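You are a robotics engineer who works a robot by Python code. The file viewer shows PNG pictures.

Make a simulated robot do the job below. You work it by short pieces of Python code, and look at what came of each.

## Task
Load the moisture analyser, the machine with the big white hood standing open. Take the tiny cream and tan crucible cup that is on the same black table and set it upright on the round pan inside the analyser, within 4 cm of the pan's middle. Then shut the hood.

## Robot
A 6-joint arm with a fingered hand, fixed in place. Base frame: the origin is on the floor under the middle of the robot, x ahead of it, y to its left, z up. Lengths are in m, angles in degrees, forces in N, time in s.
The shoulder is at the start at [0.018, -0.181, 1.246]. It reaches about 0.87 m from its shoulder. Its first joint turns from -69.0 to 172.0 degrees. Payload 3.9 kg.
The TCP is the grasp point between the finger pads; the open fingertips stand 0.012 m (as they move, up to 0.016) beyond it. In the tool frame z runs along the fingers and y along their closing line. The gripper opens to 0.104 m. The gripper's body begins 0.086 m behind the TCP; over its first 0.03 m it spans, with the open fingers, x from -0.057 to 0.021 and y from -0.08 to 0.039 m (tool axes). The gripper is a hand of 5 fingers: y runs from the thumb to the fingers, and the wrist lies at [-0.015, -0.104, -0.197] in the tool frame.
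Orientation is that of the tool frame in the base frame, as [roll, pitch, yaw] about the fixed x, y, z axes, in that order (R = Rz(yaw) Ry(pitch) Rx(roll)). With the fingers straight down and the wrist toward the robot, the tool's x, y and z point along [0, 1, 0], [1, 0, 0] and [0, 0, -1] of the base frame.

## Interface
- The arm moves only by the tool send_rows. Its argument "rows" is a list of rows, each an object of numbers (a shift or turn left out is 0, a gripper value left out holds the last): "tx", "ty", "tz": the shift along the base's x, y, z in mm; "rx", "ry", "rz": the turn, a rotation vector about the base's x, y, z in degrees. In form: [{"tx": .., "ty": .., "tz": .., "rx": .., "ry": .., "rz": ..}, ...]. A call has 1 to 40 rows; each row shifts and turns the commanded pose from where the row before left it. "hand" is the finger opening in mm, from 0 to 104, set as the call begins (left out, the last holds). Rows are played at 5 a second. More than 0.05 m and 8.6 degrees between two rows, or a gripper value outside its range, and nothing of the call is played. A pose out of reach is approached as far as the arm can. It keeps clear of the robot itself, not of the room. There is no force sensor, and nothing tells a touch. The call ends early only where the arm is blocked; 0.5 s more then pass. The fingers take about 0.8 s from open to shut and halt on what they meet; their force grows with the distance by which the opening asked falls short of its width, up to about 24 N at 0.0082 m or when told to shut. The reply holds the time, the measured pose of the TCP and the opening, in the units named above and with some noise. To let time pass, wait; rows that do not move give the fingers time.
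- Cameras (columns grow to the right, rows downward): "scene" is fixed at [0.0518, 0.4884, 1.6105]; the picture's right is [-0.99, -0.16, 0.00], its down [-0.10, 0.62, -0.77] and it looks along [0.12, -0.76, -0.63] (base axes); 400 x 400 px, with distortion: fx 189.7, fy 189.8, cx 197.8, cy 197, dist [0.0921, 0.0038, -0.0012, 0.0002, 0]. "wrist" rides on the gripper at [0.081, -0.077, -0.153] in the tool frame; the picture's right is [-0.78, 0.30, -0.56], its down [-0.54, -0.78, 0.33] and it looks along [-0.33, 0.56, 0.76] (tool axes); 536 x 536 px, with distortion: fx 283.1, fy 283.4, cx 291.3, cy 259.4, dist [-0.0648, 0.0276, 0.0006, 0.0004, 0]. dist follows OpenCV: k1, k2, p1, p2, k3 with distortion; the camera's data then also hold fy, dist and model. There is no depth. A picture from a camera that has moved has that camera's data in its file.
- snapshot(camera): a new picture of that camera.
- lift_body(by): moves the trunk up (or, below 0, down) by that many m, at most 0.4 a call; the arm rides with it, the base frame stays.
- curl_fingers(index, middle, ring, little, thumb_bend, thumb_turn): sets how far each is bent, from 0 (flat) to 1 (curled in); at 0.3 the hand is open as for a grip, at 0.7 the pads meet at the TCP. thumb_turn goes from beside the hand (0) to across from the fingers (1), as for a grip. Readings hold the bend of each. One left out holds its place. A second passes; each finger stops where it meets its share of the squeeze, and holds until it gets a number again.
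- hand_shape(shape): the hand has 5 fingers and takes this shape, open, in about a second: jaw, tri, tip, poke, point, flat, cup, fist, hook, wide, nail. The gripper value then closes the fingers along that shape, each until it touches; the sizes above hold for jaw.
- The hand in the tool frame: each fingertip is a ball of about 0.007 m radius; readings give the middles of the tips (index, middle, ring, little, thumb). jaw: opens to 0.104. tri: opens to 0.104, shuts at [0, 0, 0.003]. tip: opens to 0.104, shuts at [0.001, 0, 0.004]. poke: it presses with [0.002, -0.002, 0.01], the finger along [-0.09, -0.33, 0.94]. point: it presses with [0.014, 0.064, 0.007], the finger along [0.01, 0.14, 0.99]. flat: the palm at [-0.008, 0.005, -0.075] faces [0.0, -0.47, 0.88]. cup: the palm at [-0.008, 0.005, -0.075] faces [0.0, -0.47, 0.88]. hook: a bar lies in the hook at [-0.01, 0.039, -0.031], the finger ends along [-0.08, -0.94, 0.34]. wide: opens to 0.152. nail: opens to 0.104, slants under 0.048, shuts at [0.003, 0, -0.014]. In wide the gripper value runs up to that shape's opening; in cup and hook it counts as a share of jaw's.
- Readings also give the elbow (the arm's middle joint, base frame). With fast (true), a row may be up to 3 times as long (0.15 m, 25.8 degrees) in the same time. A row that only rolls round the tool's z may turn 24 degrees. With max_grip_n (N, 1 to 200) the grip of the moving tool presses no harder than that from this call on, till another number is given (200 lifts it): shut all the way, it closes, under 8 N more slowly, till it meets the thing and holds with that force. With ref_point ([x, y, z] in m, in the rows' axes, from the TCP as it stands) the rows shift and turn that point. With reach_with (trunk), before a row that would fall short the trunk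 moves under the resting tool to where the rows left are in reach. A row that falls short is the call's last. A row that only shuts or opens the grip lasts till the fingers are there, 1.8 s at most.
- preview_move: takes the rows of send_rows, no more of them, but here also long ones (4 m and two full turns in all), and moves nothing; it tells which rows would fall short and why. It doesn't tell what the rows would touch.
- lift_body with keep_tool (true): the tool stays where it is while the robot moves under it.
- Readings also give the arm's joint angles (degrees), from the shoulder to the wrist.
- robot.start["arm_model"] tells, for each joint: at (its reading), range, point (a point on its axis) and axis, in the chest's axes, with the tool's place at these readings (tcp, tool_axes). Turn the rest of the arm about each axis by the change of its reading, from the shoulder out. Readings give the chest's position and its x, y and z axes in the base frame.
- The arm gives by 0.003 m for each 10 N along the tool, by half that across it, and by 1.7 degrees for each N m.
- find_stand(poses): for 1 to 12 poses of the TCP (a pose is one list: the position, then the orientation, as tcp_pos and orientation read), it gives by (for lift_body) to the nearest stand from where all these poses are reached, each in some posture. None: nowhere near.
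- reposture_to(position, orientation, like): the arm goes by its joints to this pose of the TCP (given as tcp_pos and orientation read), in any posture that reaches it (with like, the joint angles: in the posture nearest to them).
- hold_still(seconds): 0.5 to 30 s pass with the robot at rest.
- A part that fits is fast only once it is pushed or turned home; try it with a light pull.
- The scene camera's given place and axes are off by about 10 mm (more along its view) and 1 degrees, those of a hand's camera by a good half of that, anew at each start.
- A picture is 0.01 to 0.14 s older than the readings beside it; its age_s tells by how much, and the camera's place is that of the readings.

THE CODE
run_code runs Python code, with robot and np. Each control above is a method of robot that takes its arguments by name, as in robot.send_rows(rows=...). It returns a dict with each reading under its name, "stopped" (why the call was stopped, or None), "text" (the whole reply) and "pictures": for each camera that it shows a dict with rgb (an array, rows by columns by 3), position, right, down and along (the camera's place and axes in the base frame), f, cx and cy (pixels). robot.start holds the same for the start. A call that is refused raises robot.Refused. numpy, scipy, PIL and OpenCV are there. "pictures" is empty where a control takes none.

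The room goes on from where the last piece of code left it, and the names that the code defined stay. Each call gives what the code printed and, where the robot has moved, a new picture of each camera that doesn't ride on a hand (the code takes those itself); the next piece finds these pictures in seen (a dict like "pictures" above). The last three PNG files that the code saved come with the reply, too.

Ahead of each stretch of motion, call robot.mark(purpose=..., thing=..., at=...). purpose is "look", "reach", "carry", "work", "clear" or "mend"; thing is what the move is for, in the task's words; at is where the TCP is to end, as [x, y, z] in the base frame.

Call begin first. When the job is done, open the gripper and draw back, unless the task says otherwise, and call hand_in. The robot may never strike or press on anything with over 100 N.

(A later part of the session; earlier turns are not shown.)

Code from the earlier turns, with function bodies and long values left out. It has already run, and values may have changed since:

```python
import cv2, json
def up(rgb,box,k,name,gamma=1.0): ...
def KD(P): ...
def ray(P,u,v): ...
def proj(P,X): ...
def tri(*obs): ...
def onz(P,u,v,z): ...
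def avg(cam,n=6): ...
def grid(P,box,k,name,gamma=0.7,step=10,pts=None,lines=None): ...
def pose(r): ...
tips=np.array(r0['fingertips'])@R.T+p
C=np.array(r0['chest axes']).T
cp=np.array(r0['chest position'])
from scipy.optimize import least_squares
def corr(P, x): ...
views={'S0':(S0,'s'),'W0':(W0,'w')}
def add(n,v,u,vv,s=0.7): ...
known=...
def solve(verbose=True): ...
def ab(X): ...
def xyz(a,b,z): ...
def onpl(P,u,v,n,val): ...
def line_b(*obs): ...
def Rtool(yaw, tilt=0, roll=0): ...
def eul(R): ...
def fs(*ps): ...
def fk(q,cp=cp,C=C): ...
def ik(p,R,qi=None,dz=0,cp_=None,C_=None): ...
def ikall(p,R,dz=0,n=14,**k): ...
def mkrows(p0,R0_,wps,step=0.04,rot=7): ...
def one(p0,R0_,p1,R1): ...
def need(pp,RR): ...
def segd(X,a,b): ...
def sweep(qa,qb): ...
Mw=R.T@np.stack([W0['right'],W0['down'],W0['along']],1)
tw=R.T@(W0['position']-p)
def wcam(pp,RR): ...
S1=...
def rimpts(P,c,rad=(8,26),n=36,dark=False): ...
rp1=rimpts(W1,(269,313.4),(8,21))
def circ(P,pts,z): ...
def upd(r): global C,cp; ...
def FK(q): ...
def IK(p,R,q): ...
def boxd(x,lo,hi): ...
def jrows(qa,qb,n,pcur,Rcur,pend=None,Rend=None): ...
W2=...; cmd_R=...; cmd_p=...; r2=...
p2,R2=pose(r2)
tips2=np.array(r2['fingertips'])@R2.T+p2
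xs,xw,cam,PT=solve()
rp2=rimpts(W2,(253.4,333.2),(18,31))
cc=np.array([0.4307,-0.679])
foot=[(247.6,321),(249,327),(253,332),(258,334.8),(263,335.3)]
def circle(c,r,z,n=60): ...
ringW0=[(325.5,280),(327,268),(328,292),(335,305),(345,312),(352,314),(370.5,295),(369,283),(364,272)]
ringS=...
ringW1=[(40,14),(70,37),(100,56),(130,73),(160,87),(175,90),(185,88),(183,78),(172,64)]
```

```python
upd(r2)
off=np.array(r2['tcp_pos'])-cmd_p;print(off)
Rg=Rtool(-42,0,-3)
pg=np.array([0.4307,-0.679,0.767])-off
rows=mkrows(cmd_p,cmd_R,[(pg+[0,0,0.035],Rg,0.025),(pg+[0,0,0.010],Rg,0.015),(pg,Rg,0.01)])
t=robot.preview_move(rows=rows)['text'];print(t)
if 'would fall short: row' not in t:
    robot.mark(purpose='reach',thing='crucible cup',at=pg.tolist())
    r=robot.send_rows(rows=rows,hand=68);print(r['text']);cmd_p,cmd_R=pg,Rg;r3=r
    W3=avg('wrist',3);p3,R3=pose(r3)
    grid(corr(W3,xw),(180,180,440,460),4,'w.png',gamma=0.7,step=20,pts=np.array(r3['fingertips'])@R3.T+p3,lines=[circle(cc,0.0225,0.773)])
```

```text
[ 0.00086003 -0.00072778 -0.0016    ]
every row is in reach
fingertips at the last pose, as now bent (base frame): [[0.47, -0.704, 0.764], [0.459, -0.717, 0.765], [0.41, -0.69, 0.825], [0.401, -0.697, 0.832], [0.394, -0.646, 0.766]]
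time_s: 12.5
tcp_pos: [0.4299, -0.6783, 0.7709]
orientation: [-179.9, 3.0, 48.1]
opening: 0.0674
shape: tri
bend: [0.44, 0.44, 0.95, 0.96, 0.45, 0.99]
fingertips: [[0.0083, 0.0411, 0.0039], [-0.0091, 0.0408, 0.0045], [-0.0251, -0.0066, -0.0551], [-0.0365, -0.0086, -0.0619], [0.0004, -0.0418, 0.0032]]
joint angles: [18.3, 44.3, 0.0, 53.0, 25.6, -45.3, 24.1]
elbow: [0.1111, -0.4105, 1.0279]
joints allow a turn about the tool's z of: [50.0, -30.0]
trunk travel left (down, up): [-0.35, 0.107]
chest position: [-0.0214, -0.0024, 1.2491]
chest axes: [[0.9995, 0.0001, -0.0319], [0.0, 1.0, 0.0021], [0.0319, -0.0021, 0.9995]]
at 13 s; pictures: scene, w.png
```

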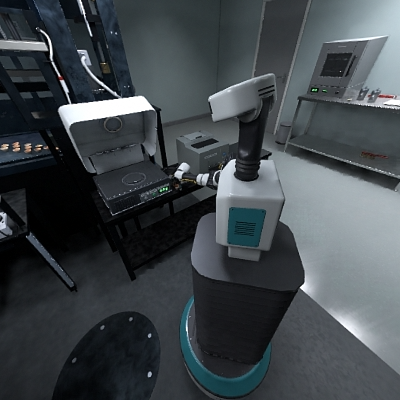

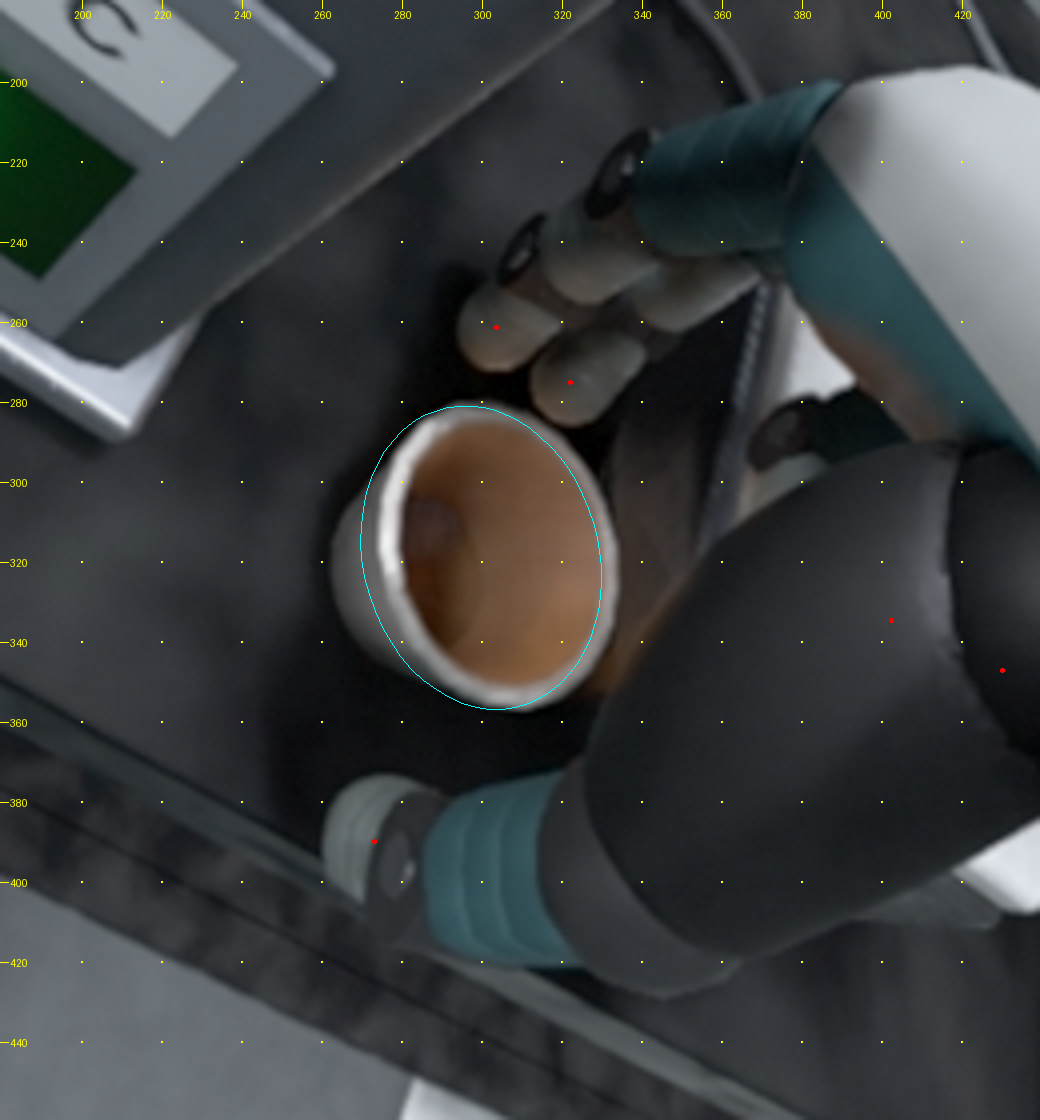

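```python
s=robot.snapshot(camera='wrist');print(s['text'])
W3=avg('wrist',5)
rp3=rimpts(W3,(304,318),(22,44))
c3=corr(W3,xw)
for z in (0.771,0.773,0.775,0.777):
    print(z,circ(cam['W1'],rp1,z)[0],circ(cam['W2'],rp2,z)[0],circ(c3,rp3,z))
print(W3['position'],p3+R3@tw)
```

```text
taken
0.771 [ 0.4314 -0.6814  0.0211] [ 0.4307 -0.6802  0.0213] (array([ 0.4302, -0.6839,  0.0216]), np.float64(0.00021))
0.773 [ 0.4308 -0.6789  0.0209] [ 0.4307 -0.6792  0.0211] (array([ 0.4302, -0.6822,  0.0213]), np.float64(0.0002))
0.775 [ 0.4302 -0.6764  0.0207] [ 0.4308 -0.6781  0.0209] (array([ 0.4303, -0.6806,  0.021 ]), np.float64(0.00022))
0.777 [ 0.4296 -0.674   0.0205] [ 0.4308 -0.6771  0.0207] (array([ 0.4303, -0.6789,  0.0207]), np.float64(0.0002))
[ 0.4319 -0.5628  0.9187] [ 0.43185573 -0.56167317  0.92038735]
at 13 s; pictures: none, as the robot has not moved
```

```python
rows=[dict(tx=0.0,ty=-1.0,tz=-2.0),dict(tx=0),dict(tx=0),dict(tx=0),dict(tx=0)]
r=robot.send_rows(rows=rows,hand=0,max_grip_n=6);print(r['text']);cmd_p=cmd_p+[0,-0.001,-0.002];r4=r
W4=avg('wrist',3);p4,R4=pose(r4)
grid(corr(W4,xw),(180,180,440,460),4,'w.png',gamma=0.7,step=20,pts=np.array(r4['fingertips'])@R4.T+p4,lines=[circle(cc,0.0225,0.774)])
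```

```text
time_s: 14.0
tcp_pos: [0.4299, -0.6772, 0.7684]
orientation: [-179.9, 3.0, 48.1]
opening: 0.0324
shape: tri
bend: [0.58, 0.59, 0.95, 0.96, 0.56, 1.0]
fingertips: [[0.0072, 0.0221, 0.0041], [-0.0094, 0.0212, 0.0043], [-0.0251, -0.0066, -0.0551], [-0.0365, -0.0086, -0.0619], [-0.0001, -0.0262, 0.0033]]
joint angles: [18.6, 44.0, 0.0, 52.4, 25.4, -44.9, 23.8]
elbow: [0.114, -0.4115, 1.0267]
joints allow a turn about the tool's z of: [50.0, -30.0]
trunk travel left (down, up): [-0.35, 0.107]
chest position: [-0.0214, -0.0024, 1.2491]
chest axes: [[0.9995, 0.0001, -0.0319], [0.0, 1.0, 0.0021], [0.0319, -0.0021, 0.9995]]
at 14 s; pictures: scene, w.png
```

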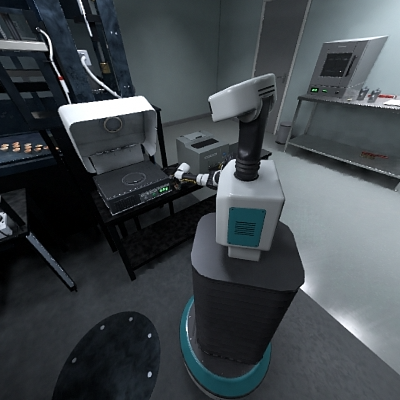

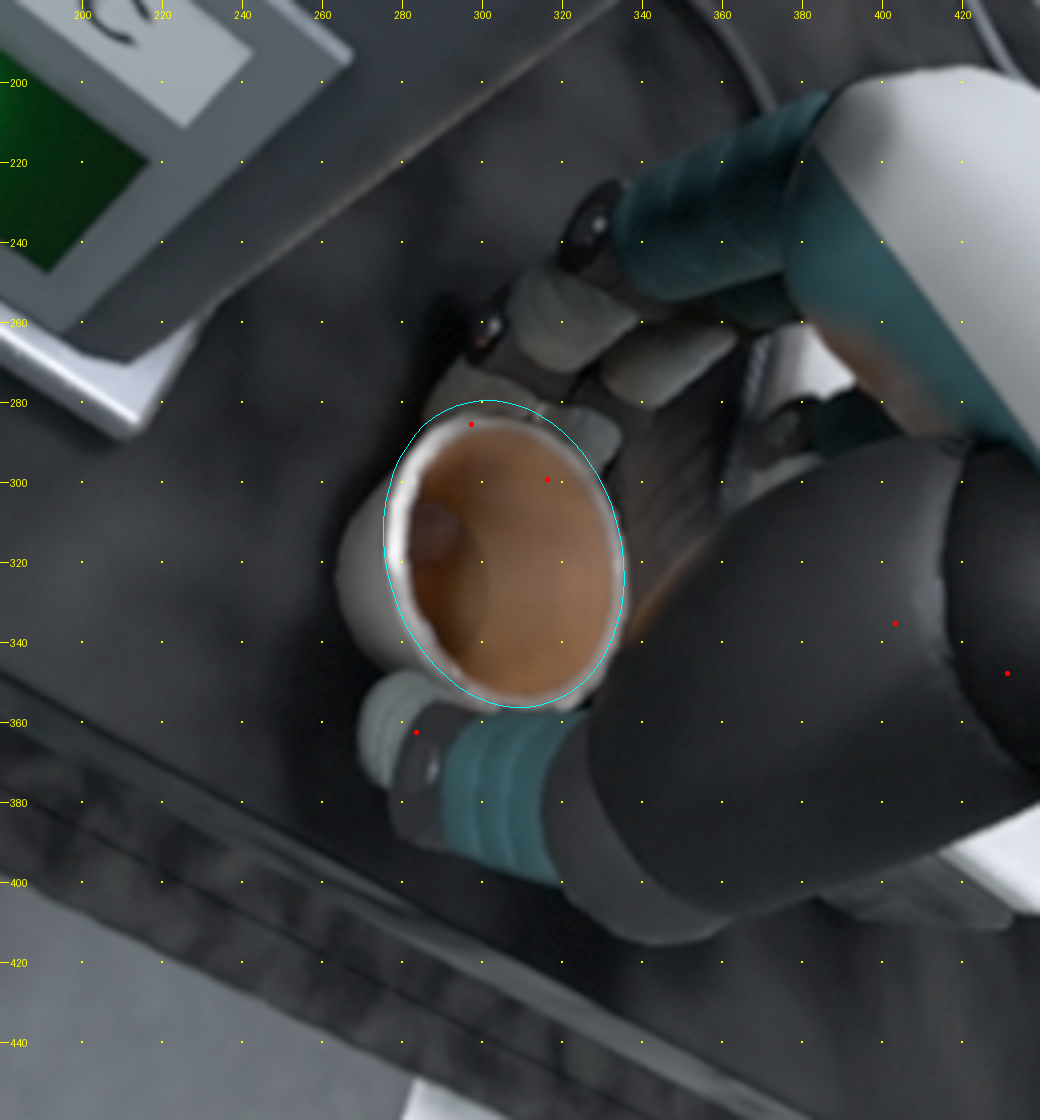

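```python
upd(r4);q=np.array(r4['joint angles'])
a0,b0,_=ab(cmd_p)
wps=[(cmd_p+[0,0,0.012],Rg,0.008),(cmd_p+[0,0,0.06],Rg,0.025),(xyz(0.03,0.482,0.89),Rtool(-44,0,-3),0.035),(xyz(0.055,0.47,0.94),Rtool(-45,0,-3),0.035),(xyz(0.065,0.43,0.96),Rtool(-43,0,-3),0.04),(xyz(0.07,0.36,0.96),Rtool(-40,0,-3),0.04),(xyz(0.07,0.27,0.96),Rtool(-36,0,-3),0.035)]
for w in wps:
    q,e=IK(w[0],w[1],q);print(ab(w[0]),q.round(0),round(e,4))
rows=mkrows(cmd_p,cmd_R,wps)
print(len(rows),robot.preview_move(rows=rows)['text'])
for dz in (-0.12,-0.15,-0.18,-0.22):
    for pt in (wps[-1][0],np.array([0.697,-0.552,0.925])):
        qq,e=ik(pt,wps[-1][1],q,0,cp+[-0.3*dz,0,dz],C);print(dz,qq.round(0),round(e,4))
```

```text
[0.0107 0.4872 0.7786] [ 18.  45.   0.  55.  26. -47.  25.] 0.0
[0.0107 0.4872 0.8266] [ 13.  51.   0.  65.  30. -53.  29.] 0.0
[0.03  0.482 0.89 ] [ 20.  53.   0.  67.  30. -62.  29.] 0.0
[0.055 0.47  0.94 ] [ 33.  51.   0.  61.  26. -68.  23.] 0.0
[0.065 0.43  0.96 ] [ 42.  46.   0.  58.  20. -71.  19.] 0.0
[0.07 0.36 0.96] [ 49.  38.   0.  53.  12. -70.  17.] 0.0
[0.07 0.27 0.96] [ 58.  28.   0.  43.   3. -67.  16.] 0.0
15 every row is in reach
fingertips at the last pose, as now bent (base frame): [[0.645, -0.569, 0.956], [0.634, -0.582, 0.956], [0.604, -0.576, 1.016], [0.596, -0.584, 1.024], [0.602, -0.547, 0.957]]
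-0.12 [ 60.  33.   0.  63.   6. -88.  14.] 0.0
-0.12 [ 81.  24.   0.  19.  -7. -63.  14.] 0.0
-0.15 [ 62.  33.   0.  65.   7. -92.  13.] 0.0
-0.15 [ 78.  25.   0.  30.  -5. -71.  13.] 0.0
-0.18 [ 65.  34.   0.  66.   6. -96.  12.] 0.0
-0.18 [ 78.  26.   0.  35.  -4. -77.  12.] 0.0
-0.22 [  69.   34.    0.   66.    5. -101.   10.] 0.0
-0.22 [ 80.  26.   0.  39.  -4. -83.  10.] 0.0
at 14 s; pictures: scene
```

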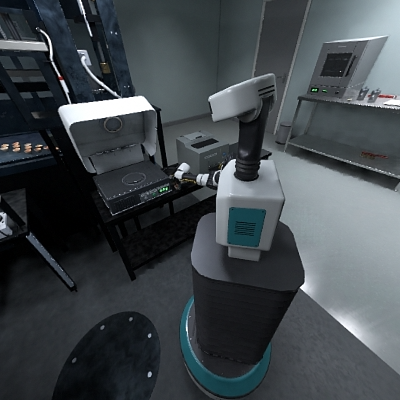

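```python
robot.mark(purpose='carry',thing='crucible cup',at=[0.697,-0.552,0.926])
r=robot.send_rows(rows=rows);print(r['text']);cmd_p,cmd_R=wps[-1][0],wps[-1][1];r5=r
W5=avg('wrist',4)
grid(W5,(0,0,536,536),2,'w.png',gamma=0.8,step=20)
```

```text
time_s: 17.5
tcp_pos: [0.6228, -0.5672, 0.9594]
orientation: [-179.8, 3.2, 54.0]
opening: 0.03
shape: tri
bend: [0.6, 0.6, 1.0, 1.0, 0.57, 1.0]
fingertips: [[0.0092, 0.0201, 0.004], [-0.0082, 0.0194, 0.004], [-0.0249, -0.005, -0.0644], [-0.037, -0.0057, -0.0698], [0.0008, -0.0244, 0.0028]]
joint angles: [58.9, 27.8, 0.0, 41.4, 2.5, -66.5, 15.4]
elbow: [0.2805, -0.3347, 1.1103]
joints allow a turn about the tool's z of: [30.0, -30.0]
trunk travel left (down, up): [-0.35, 0.107]
chest position: [-0.0201, -0.0022, 1.2477]
chest axes: [[0.9995, 0.0, -0.0326], [0.0001, 1.0, 0.0017], [0.0326, -0.0017, 0.9995]]
at 17 s; pictures: scene, w.png
```

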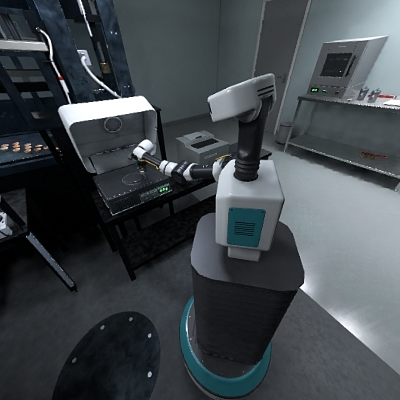

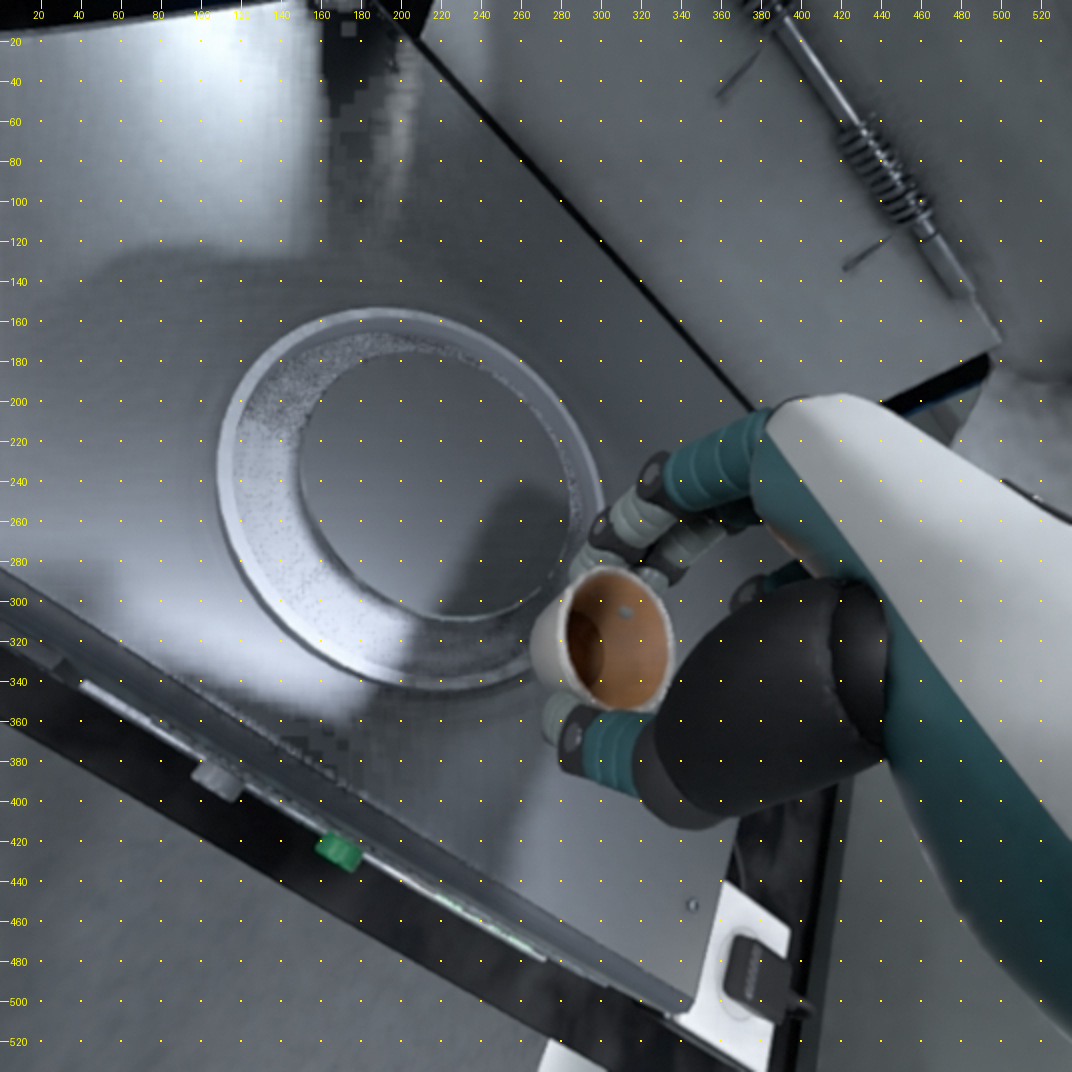

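```python
c5=corr(W5,xw);c4=corr(W4,xw);p5,R5=pose(r5)
grid(c5,(250,260,360,380),8,'w.png',gamma=0.7,step=10)
grid(c5,(95,140,315,355),5,'w2.png',gamma=0.7,step=10)
grid(c5,(340,0,536,230),5,'w3.png',gamma=0.7,step=10)
def toolpose(P):
    M=np.stack([P['right'],P['down'],P['along']],1);U,_,Vt=np.linalg.svd(M@Mw.T);RR=U@Vt
    return P['position']-RR@tw,RR
def rimpts2(P,c,rad=(20,44),n=48):
    rgb=P['rgb'].astype(np.float32);g=(rgb[...,0]-rgb[...,2])/(rgb.sum(-1)+30);out=[]
    for t in np.linspace(0,2*np.pi,n,endpoint=False):
        rr=np.arange(rad[0],rad[1],0.1);u=c[0]+rr*np.cos(t);v=c[1]+rr*np.sin(t)
        val=cv2.remap(g,u.astype(np.float32)[None],v.astype(np.float32)[None],cv2.INTER_CUBIC)[0]
        dv=np.gradient(cv2.GaussianBlur(val[None],(0,0),6)[0]);i=dv.argmin();out.append((u[i],v[i]))
    return np.array(out)
def fitrim(P,Pc,pts,rad=None,c0=None):
    pp,RR=toolpose(P)
    rays=[ray(Pc,*u) for u in pts]
    def f(x):
        n=np.array([x[3],x[4],1.]);n/=np.linalg.norm(n);c=x[:3]
        return np.array([np.linalg.norm(o+d*((c-o)@n)/(d@n)-c)-rad for o,d in rays])
    s=least_squares(f,[*(pp+[0,0,0.006] if c0 is None else c0),0,0],loss='soft_l1',f_scale=0.0002,x_scale=[.01,.01,.01,.3,.3])
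    n=np.array([s.x[3],s.x[4],1.]);n/=np.linalg.norm(n)
    return s.x[:3].round(4),(RR.T@(s.x[:3]-pp)).round(4),n.round(3),(RR.T@n).round(3),round(np.degrees(np.arccos(n[2])),1),np.median(np.abs(s.fun)).round(5)
i3=rimpts2(W3,(305,318));i4=rimpts2(W4,(307,319));i5=rimpts2(W5,(309,319))
ci=circ(c3,i3,0.774);print(ci);ri=ci[0][2]
for P,Pc,pts in ((W3,c3,i3),(W4,c4,i4),(W5,c5,i5)): print(fitrim(P,Pc,pts,ri))
```

```text
(array([ 0.4301, -0.6817,  0.0192]), np.float64(0.00022))
(array([ 0.4302, -0.6802,  0.7759]), array([-0.0012,  0.0004, -0.0067]), array([-0.016, -0.026,  1.   ]), array([-0.08 ,  0.005, -0.997]), np.float64(1.8), np.float64(0.0001))
(array([ 0.429 , -0.678 ,  0.7755]), array([-0.0016, -0.0013, -0.0091]), array([-0.009, -0.028,  1.   ]), array([-0.076,  0.01 , -0.997]), np.float64(1.7), np.float64(7e-05))
(array([ 0.6231, -0.5651,  0.967 ]), array([-0.0018, -0.0015, -0.01  ]), array([-0.01 , -0.051,  0.999]), array([-0.099,  0.016, -0.995]), np.float64(3.0), np.float64(0.00011))
at 17 s; pictures: w.png, w2.png, w3.png
```

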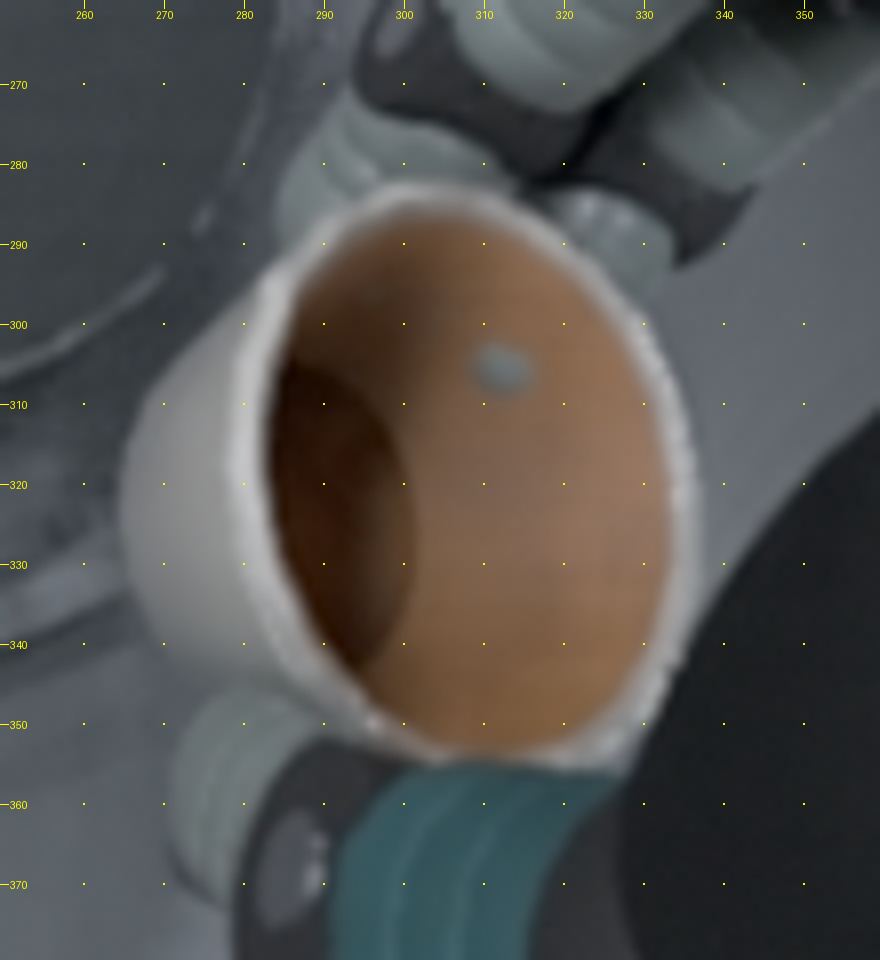

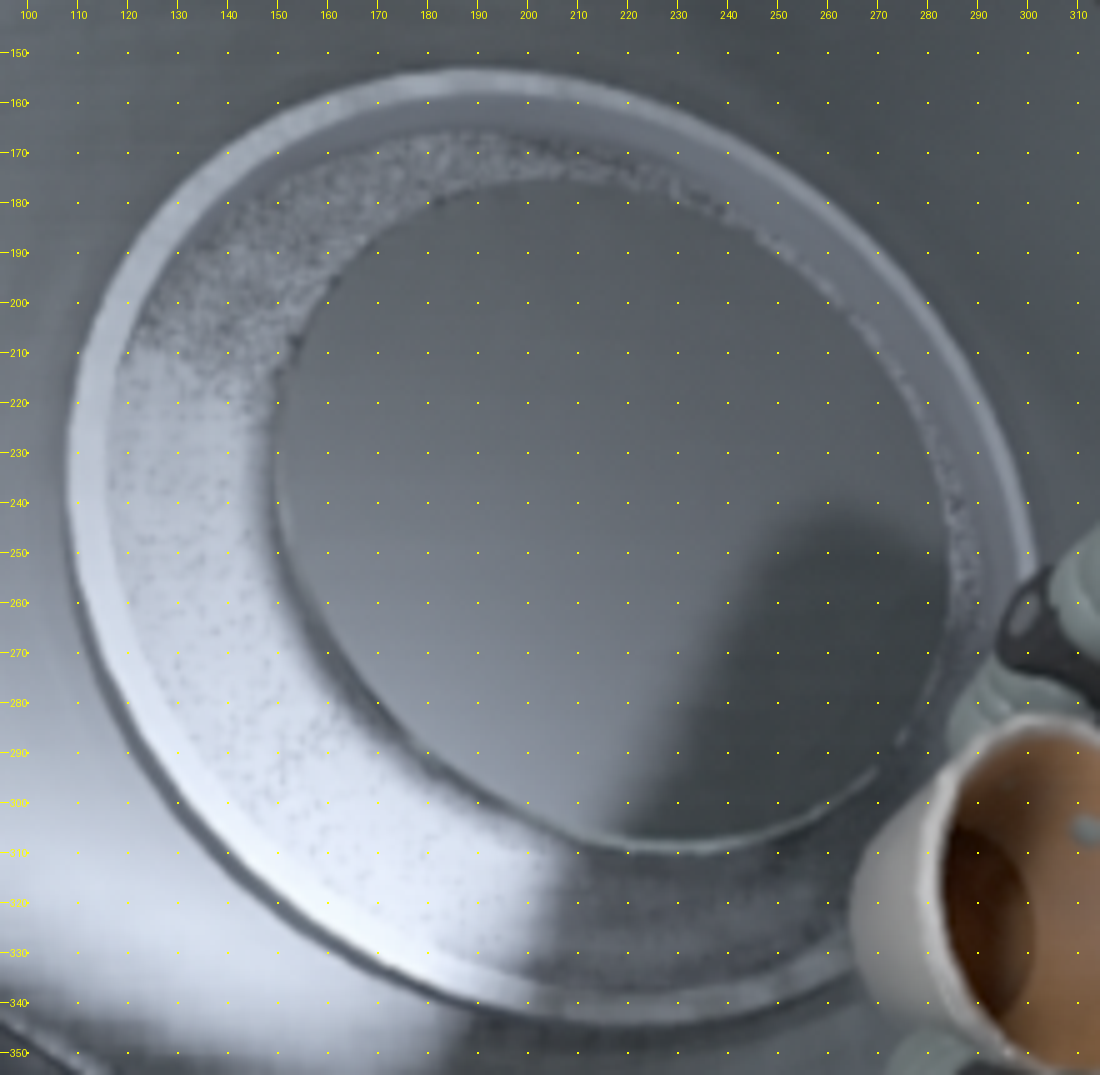

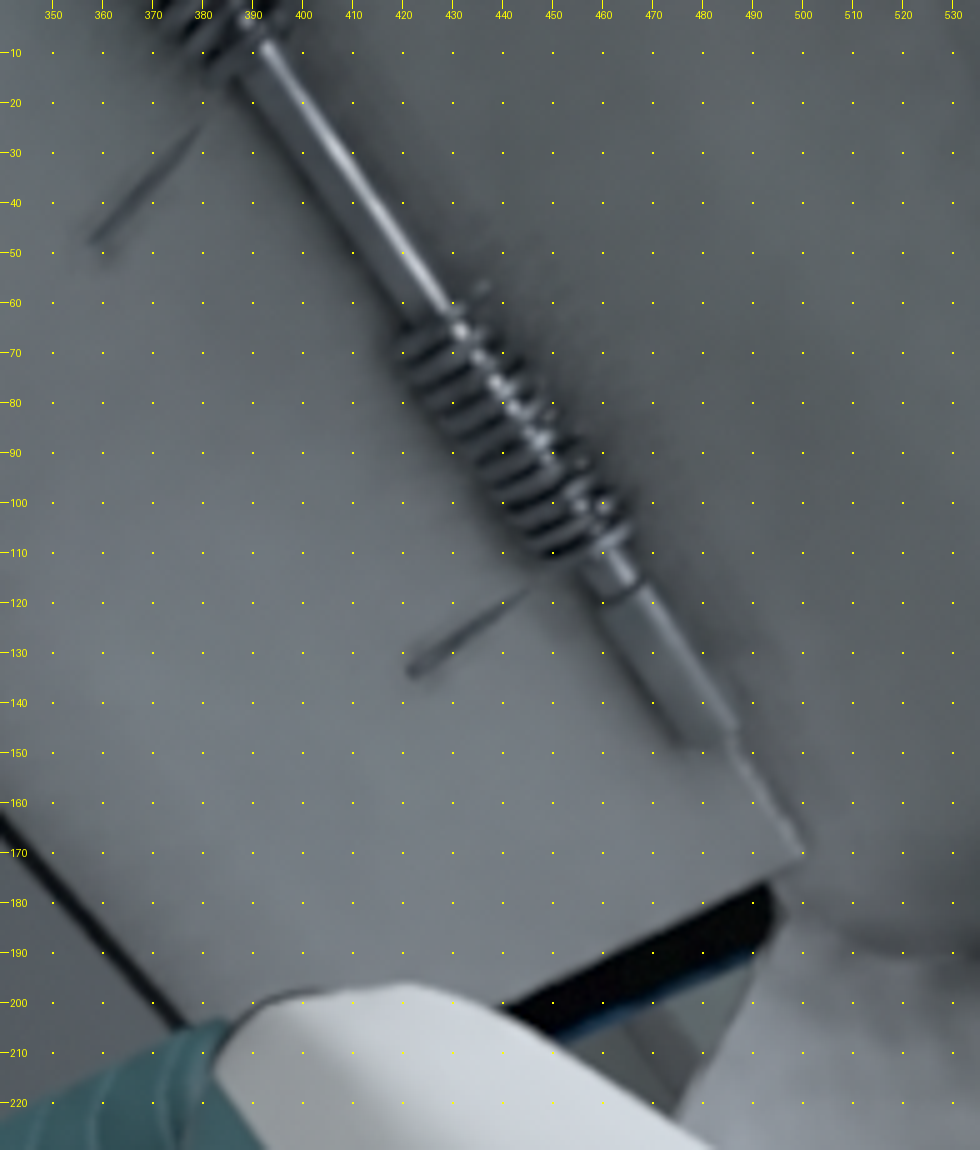

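```python
pan5=[(149.5,230),(152,213),(160,197),(175,182),(200,175.5),(225,179),(250,190),(270,208),(281,232),(284,258),(281,277),(268,295),(250,306),(230,309),(210,306),(190,298),(170,280),(156,258)]
pan1=[(48,1),(70,20),(100,42),(125,55),(145,63.5),(167,63),(160,52)]
ring5=[(112,235),(118,200),(140,172),(170,158),(195,155.5),(230,164),(260,183),(285,214),(299.5,250),(250,337),(220,341.5),(190,337),(160,323),(135,299),(118,267)]
for z in (0.896,0.899,0.902,0.905):
    a_=circ(c5,pan5,z);b_=circ(c5,ring5,z)
    print(z,'pan',a_,[round(np.linalg.norm(onz(cam['W1'],*u,z)[:2]-a_[0][:2]),4) for u in pan1])
    print('   ring',b_,[round(np.linalg.norm(onz(cam['W1'],*u,z)[:2]-b_[0][:2]),4) for u in ringW1])
print('screw',tri((c5,345.5,452),(cam['W2'],239.3,160.3),(cam['W1'],269.3,190)),PT['screw'])
print('leg end',ab(tri((c5,421,134),(cam['W1'],254,27))[0]),tri((c5,421,134),(cam['W1'],254,27))[1])
print('post top R',ab(tri((c5,500,171),(cam['W1'],314,44))[0]),tri((c5,500,171),(cam['W1'],314,44))[1])
print('pin end',ab(tri((c5,481,147),(cam['W1'],294,25))[0]),tri((c5,481,147),(cam['W1'],294,25))[1])
print('hinge line',line_b((c5,392,13),(c5,425,60),(c5,480,146),(cam['W1'],277,6),(cam['W1'],294,24),(cam['S0'],100,152.7),(cam['S0'],131,144.7)))
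print('post foot',line_b((c5,210,22),(c5,375,204),(cam['W1'],264.3,118.7),(cam['S0'],100,173.3),(cam['S0'],140,161.4)))
```

```text
0.896 pan (array([ 0.7015, -0.556 ,  0.0581]), np.float64(0.00059)) [np.float64(0.0447), np.float64(0.0347), np.float64(0.0281), np.float64(0.0234), np.float64(0.0315), np.float64(0.0732), np.float64(0.0906)]
   ring (array([ 0.6988, -0.5524,  0.0785]), np.float64(0.00067)) [np.float64(0.0613), np.float64(0.0601), np.float64(0.0584), np.float64(0.0604), np.float64(0.0663), np.float64(0.069), np.float64(0.0755), np.float64(0.0824), np.float64(0.0893)]
0.899 pan (array([ 0.7002, -0.5545,  0.0572]), np.float64(0.00058)) [np.float64(0.0453), np.float64(0.0395), np.float64(0.0369), np.float64(0.032), np.float64(0.0349), np.float64(0.0654), np.float64(0.0797)]
   ring (array([ 0.6976, -0.5509,  0.0773]), np.float64(0.00066)) [np.float64(0.0667), np.float64(0.0674), np.float64(0.0666), np.float64(0.0682), np.float64(0.0722), np.float64(0.0724), np.float64(0.0749), np.float64(0.0773), np.float64(0.0805)]
0.902 pan (array([ 0.699 , -0.553 ,  0.0564]), np.float64(0.00059)) [np.float64(0.0481), np.float64(0.046), np.float64(0.046), np.float64(0.0411), np.float64(0.0407), np.float64(0.0588), np.float64(0.0695)]
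   ring (array([ 0.6963, -0.5495,  0.0761]), np.float64(0.00066)) [np.float64(0.0729), np.float64(0.0749), np.float64(0.0746), np.float64(0.076), np.float64(0.0786), np.float64(0.0766), np.float64(0.0755), np.float64(0.0734), np.float64(0.0725)]
0.905 pan (array([ 0.6977, -0.5515,  0.0555]), np.float64(0.00057)) [np.float64(0.0526), np.float64(0.0533), np.float64(0.0551), np.float64(0.0502), np.float64(0.0477), np.float64(0.0541), np.float64(0.0601)]
   ring (array([ 0.6951, -0.548 ,  0.0749]), np.float64(0.00065)) [np.float64(0.0795), np.float64(0.0825), np.float64(0.0828), np.float64(0.084), np.float64(0.0853), np.float64(0.0818), np.float64(0.0776), np.float64(0.0712), np.float64(0.0659)]
screw (array([ 0.5096, -0.6377,  0.8914]), [0.0003, 0.0006, 0.0005]) [ 0.51035728 -0.63898085  0.8904848 ]
leg end [0.3458 0.2971 0.9867] [0.0, 0.0]
post top R [0.3467 0.3862 1.0287] [0.0005, 0.0005]
pin end [0.34   0.3455 1.0276] [0.0008, 0.0008]
hinge line (array([0.3488, 1.0286]), array([ 0.0004,  0.0006, -0.0023,  0.0007, -0.0002, -0.0008,  0.0016]))
post foot (array([0.336 , 0.8876]), array([ 0.0009,  0.    ,  0.0002, -0.0004, -0.0007]))
at 17 s; pictures: none, as the robot has not moved
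```

```python
r=robot.lift_body(by=-0.17,keep_tool=True);print(r['text']);r6=r;upd(r)
W6=avg('wrist',3);c6=corr(W6,xw)
print(fitrim(W6,c6,rimpts2(W6,(309,319)),ri))
grid(W6,(0,0,536,536),1.5,'w.png',gamma=0.8,step=20)
```

```text
time_s: 20.6
tcp_pos: [0.624, -0.5672, 0.9584]
orientation: [-180.0, 3.0, 54.0]
opening: 0.03
shape: tri
bend: [0.6, 0.61, 1.0, 1.0, 0.57, 1.0]
fingertips: [[0.0092, 0.0201, 0.004], [-0.0088, 0.0188, 0.0036], [-0.0253, -0.0042, -0.0644], [-0.037, -0.0057, -0.0698], [0.0008, -0.0244, 0.0028]]
joint angles: [77.0, 32.8, 0.0, 61.6, 4.6, -93.9, 10.8]
elbow: [0.3252, -0.3606, 0.9776]
trunk travel left (down, up): [-0.18, 0.277]
chest position: [0.025, -0.0007, 1.0746]
chest axes: [[0.9798, 0.0003, -0.1999], [0.0, 1.0, 0.0018], [0.1999, -0.0017, 0.9798]]
(array([ 0.6227, -0.5644,  0.9705]), array([-0.0011, -0.0019, -0.0104]), array([-0.011, -0.028,  1.   ]), array([-0.077,  0.006, -0.997]), np.float64(1.7), np.float64(8e-05))
at 21 s; pictures: scene, w.png
```

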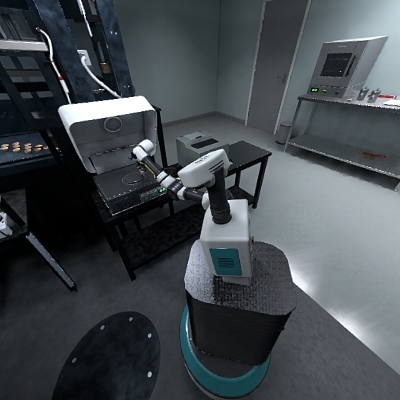

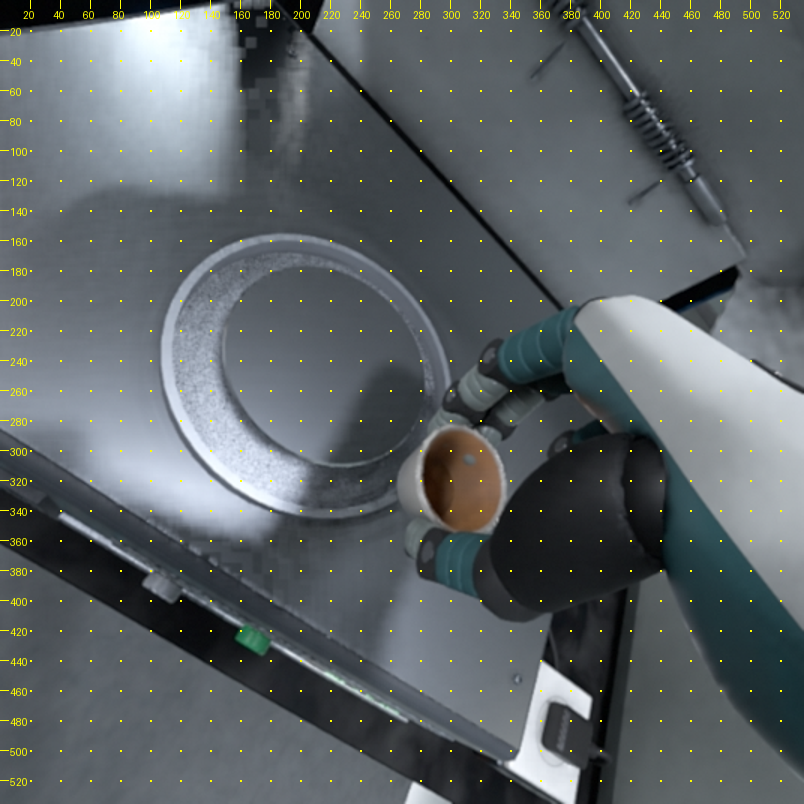

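```python
Rp=cmd_R
pp=np.array([0.697,-0.5505,0.935])-Rp@np.array([-0.0015,-0.0017,0])
wps=[(cmd_p*0.35+pp*0.65+[0,0,0.008],Rp,0.028),(pp+[0,0,0.006],Rp,0.02),(pp,Rp,0.01)]
rows=mkrows(cmd_p,cmd_R,wps)
t=robot.preview_move(rows=rows)['text'];print(t)
if 'would fall short: row' not in t:
    r=robot.send_rows(rows=rows);print(r['text']);cmd_p=pp;r7=r
    W7=avg('wrist',5);c7=corr(W7,xw);print(toolpose(W7)[0])
    print(fitrim(W7,c7,rimpts2(W7,(309,319)),ri))
    grid(c7,(160,190,400,450),4.5,'w.png',gamma=0.7,step=10,lines=[circle((0.697,-0.5505),0.055,0.9065)])
```

```text
every row is in reach
fingertips at the last pose, as now bent (base frame): [[0.722, -0.558, 0.928], [0.71, -0.572, 0.929], [0.684, -0.569, 0.999], [0.676, -0.577, 1.005], [0.681, -0.538, 0.93]]
time_s: 22.8
tcp_pos: [0.7003, -0.5526, 0.9327]
orientation: [-180.0, 3.0, 54.2]
opening: 0.0289
shape: tri
bend: [0.6, 0.61, 1.0, 1.0, 0.57, 1.0]
fingertips: [[0.008, 0.0205, 0.0041], [-0.0088, 0.0188, 0.0036], [-0.0253, -0.0042, -0.0644], [-0.037, -0.0057, -0.0698], [0.0008, -0.0244, 0.0028]]
joint angles: [94.4, 24.6, 0.0, 23.8, -7.4, -71.6, 11.6]
elbow: [0.3639, -0.3168, 1.0575]
joints allow a turn about the tool's z of: [10.0, -10.0]
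trunk travel left (down, up): [-0.18, 0.277]
chest position: [0.0254, -0.0007, 1.0746]
chest axes: [[0.9797, 0.0004, -0.2003], [0.0, 1.0, 0.0018], [0.2003, -0.0017, 0.9797]]
[ 0.70003692 -0.5523505   0.93111756]
(array([ 0.6983, -0.552 ,  0.9414]), array([-0.0013, -0.0017, -0.0103]), array([ 0.019, -0.001,  1.   ]), array([-0.04 ,  0.014, -0.999]), np.float64(1.1), np.float64(9e-05))
at 23 s; pictures: scene, w.png
```

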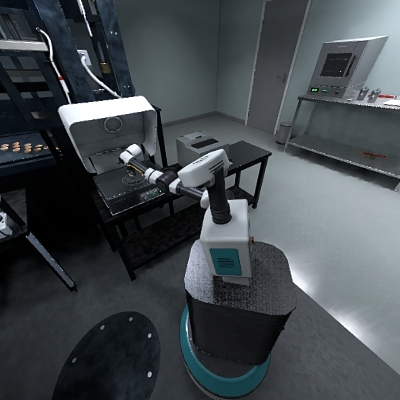

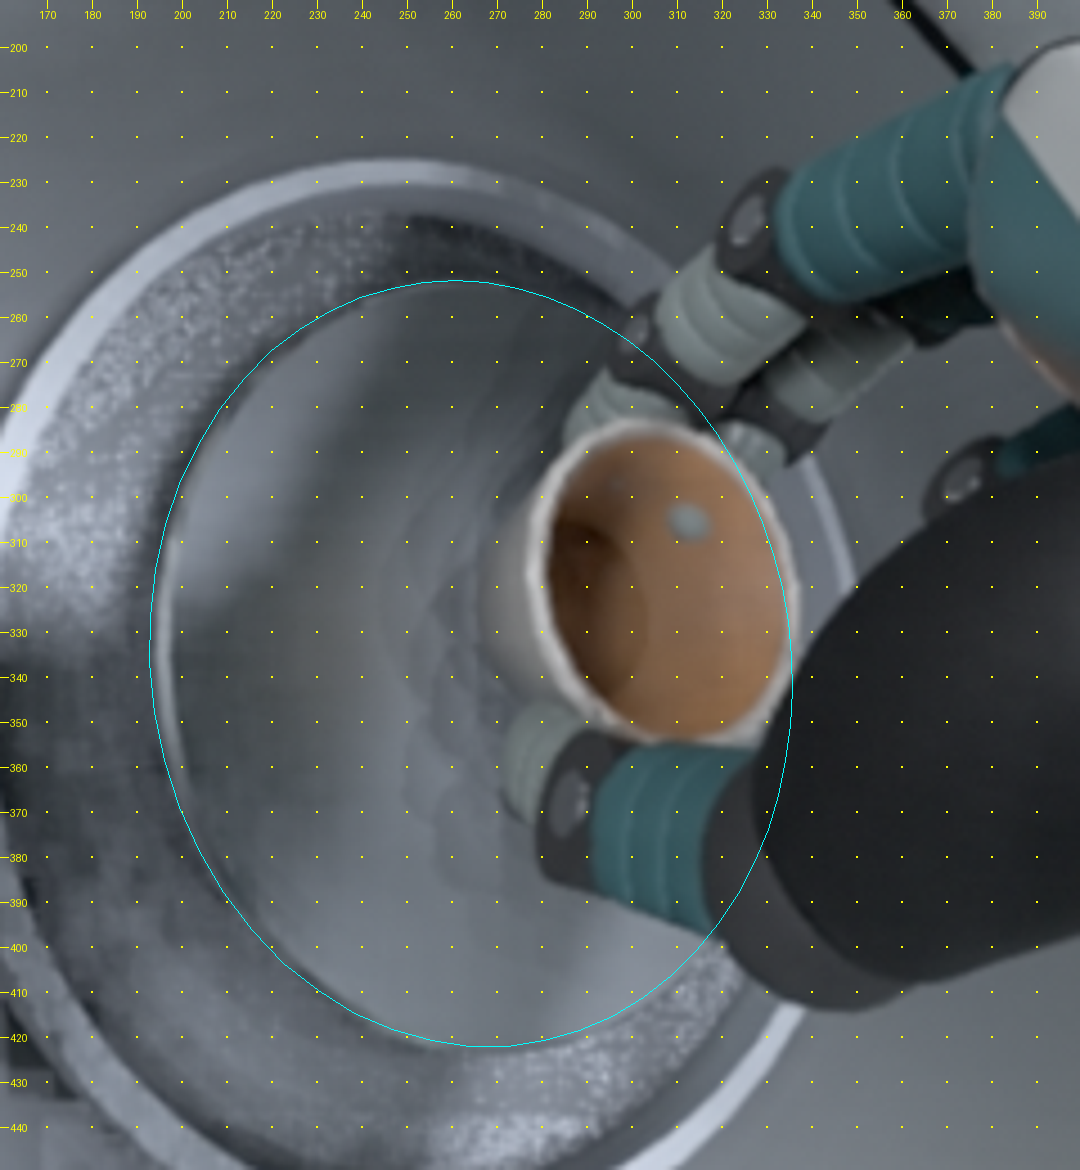

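```python
r=robot.send_rows(rows=[dict(tz=-2.5),dict(tz=-2.0),dict(tz=-1.0),dict(tz=0)]);cmd_p=cmd_p+[0,0,-0.0055];print(r['tcp_pos'],r['opening'])
W8=avg('wrist',3);print(toolpose(W8)[0],fitrim(W8,corr(W8,xw),rimpts2(W8,(309,319)),ri))
robot.mark(purpose='clear',thing='crucible cup',at=(cmd_p+[0,0,0.05]).tolist())
r=robot.send_rows(rows=[dict(tz=0)]*3,hand=66);print(r['text']);r9=r
W9=avg('wrist',4);c9=corr(W9,xw);print(fitrim(W9,c9,rimpts2(W9,(307,319)),ri))
grid(c9,(160,190,400,450),4.5,'w.png',gamma=0.7,step=10,lines=[circle((0.697,-0.5505),0.055,0.9065)])
```

```text
[0.6998, -0.5543, 0.9289] 0.0289
[ 0.70032563 -0.55374839  0.92736724] (array([ 0.6985, -0.5533,  0.9378]), array([-0.0012, -0.0017, -0.0104]), array([ 0.018, -0.004,  1.   ]), array([-0.042,  0.015, -0.999]), np.float64(1.1), np.float64(0.0001))
time_s: 25.9
tcp_pos: [0.6997, -0.5542, 0.9284]
orientation: [-179.8, 3.0, 54.1]
opening: 0.0671
shape: tri
bend: [0.45, 0.45, 0.96, 0.97, 0.44, 0.99]
fingertips: [[0.0083, 0.0405, 0.0042], [-0.0096, 0.0402, 0.0045], [-0.0251, -0.0073, -0.0552], [-0.0368, -0.0083, -0.0632], [0.0001, -0.041, 0.0028]]
joint angles: [95.3, 24.5, 0.0, 21.2, -7.8, -70.0, 11.7]
elbow: [0.3688, -0.3207, 1.0633]
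joints allow a turn about the tool's z of: [10.0, -10.0]
trunk travel left (down, up): [-0.18, 0.277]
chest position: [0.0253, -0.0006, 1.0746]
chest axes: [[0.9798, 0.0003, -0.2001], [0.0, 1.0, 0.0017], [0.2001, -0.0017, 0.9798]]
(array([ 0.6989, -0.5528,  0.936 ]), array([-0.0019, -0.0016, -0.0081]), array([ 0.008, -0.025,  1.   ]), array([-0.066,  0.017, -0.998]), np.float64(1.5), np.float64(7e-05))
at 26 s; pictures: scene, w.png
```

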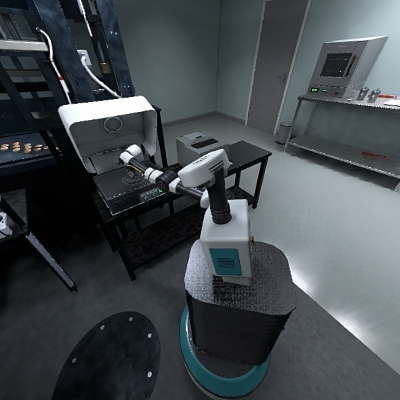

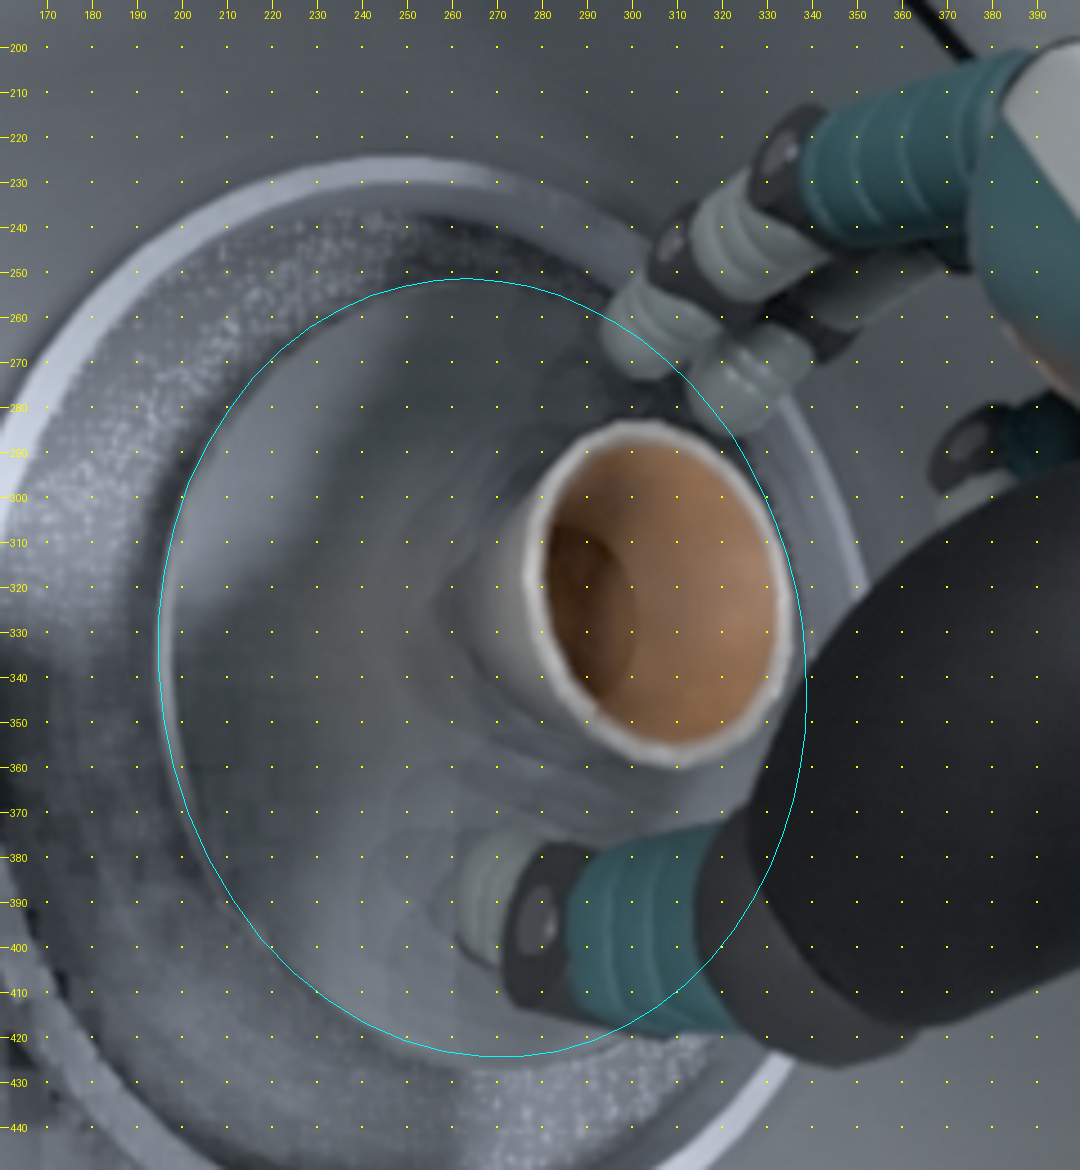

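```python
Sc,Wc=cam['S0'],cam['W0']
print('rim front',line_b((Sc,85,120.5),(Sc,112,116),(Sc,145,110.3),(Wc,492,99),(Wc,512,133),(Wc,535,171)))
HA,HZ=0.349,1.029
def hood(x,y,b,th):
    # x: forward of hinge (closed), y: up (closed)
    t=np.radians(th);return xyz(HA-x*np.cos(t)+y*np.sin(t),b,HZ+x*np.sin(t)+y*np.cos(t))
def outline(D,y,w,rc,th,back=-0.02,bc=0.211):
    P=[(back,bc-w)]+[(D-rc+rc*np.sin(t),bc-w+rc-rc*np.cos(t)) for t in np.linspace(0,np.pi/2,8)]+[(D-rc+rc*np.cos(t),bc+w-rc+rc*np.sin(t)) for t in np.linspace(0,np.pi/2,8)]+[(back,bc+w)]
    P=np.array(P);Q=np.concatenate([np.linspace(P[i],P[i+1],12) for i in range(len(P)-1)])
    return np.array([hood(x,y,b,th) for x,b in Q])
def pd(P,L,pts):
    U=proj(P,L);out=[]
    for u in pts:
        a_,b_=U[:-1],U[1:];d=b_-a_;n=(d**2).sum(1)+1e-9;t=np.clip(((u-a_)*d).sum(1)/n,0,1);e=u-(a_+t[:,None]*d);i=np.argmin((e**2).sum(1))
        out.append(np.linalg.norm(e[i])*np.sign(d[i,0]*e[i,1]-d[i,1]*e[i,0]))
    return out
rimS=np.array([(85,120.5),(112,116),(145,110.3),(151,109.7),(155,112),(156.3,120),(156,135),(155.3,149),(74,122.8),(69.5,127),(75,143),(81,157)])
rimW=np.array([(492,99),(512,133),(535,171),(478,77),(465,70.7),(450,78),(420,110),(390,144),(365,173)])
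rimW1=np.array([(434,5),(400,42),(370,72)])
topS=np.array([(75,103.3),(100,100.2),(135,95.7),(141,95.4),(63,105),(57.8,110)])
topW=np.array([(525,62.5),(534,64)])
def f(x):
    D,h,t,w,rc,th,bc=x
    Lr=outline(D,-h,w,rc,th,bc=bc);Lt=outline(D,t,w,rc,th,bc=bc)
    return np.r_[pd(Sc,Lr,rimS),np.array(pd(Wc,Lr,rimW))/1.5,pd(Sc,Lt,topS),np.array(pd(Wc,Lt,topW))/3,(bc-0.211)/0.005]
s=least_squares(f,[0.37,0.14,0.01,0.23,0.035,68,0.211],x_scale=[.01,.01,.01,.01,.01,2,.01]);print(s.x.round(4),s.fun.round(1))
D_,h_,t_,w_,rc_,th_,bc_=s.x
L=[outline(D_,-h_,w_,rc_,th_,bc=bc_),outline(D_,t_,w_,rc_,th_,bc=bc_)]
grid(corr(S1,xs),(50,85,170,190),9,'s2.png',lines=L)
grid(Wc,(340,40,536,280),4,'w.png',gamma=1,lines=[l[:110] for l in L])
print(ab(hood(D_,-h_,0.3,th_)),ab(hood(D_,t_,0.3,th_)),ab(hood(D_,-h_,0.3,0)),ab(hood(D_,t_,0.3,0)))
```

```text
rim front (array([0.0732, 1.3155]), array([-0.0012,  0.0002,  0.001 , -0.0003, -0.0003,  0.0005]))
[ 3.65300e-01  1.43400e-01 -6.10000e-03  2.35800e-01  4.52000e-02
  6.81108e+01  2.06900e-01] [ 0.4  0.1 -0.1  0.2  0.5  0.  -0.   0.3  0.6  0.2  0.   0.   0.   0.
 -0.5  0.1 -0.5  0.8  0.1 -0.2 -0.2  0.5  0.  -0.3 -0.3  0.4 -0.9 -0.1
 -0.1 -0.8]
[0.0797 0.3    1.3145] [0.2072 0.3    1.3657] [-0.0163  0.3     0.8856] [-0.0163  0.3     1.0229]
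at 26 s; pictures: s2.png, w.png
```

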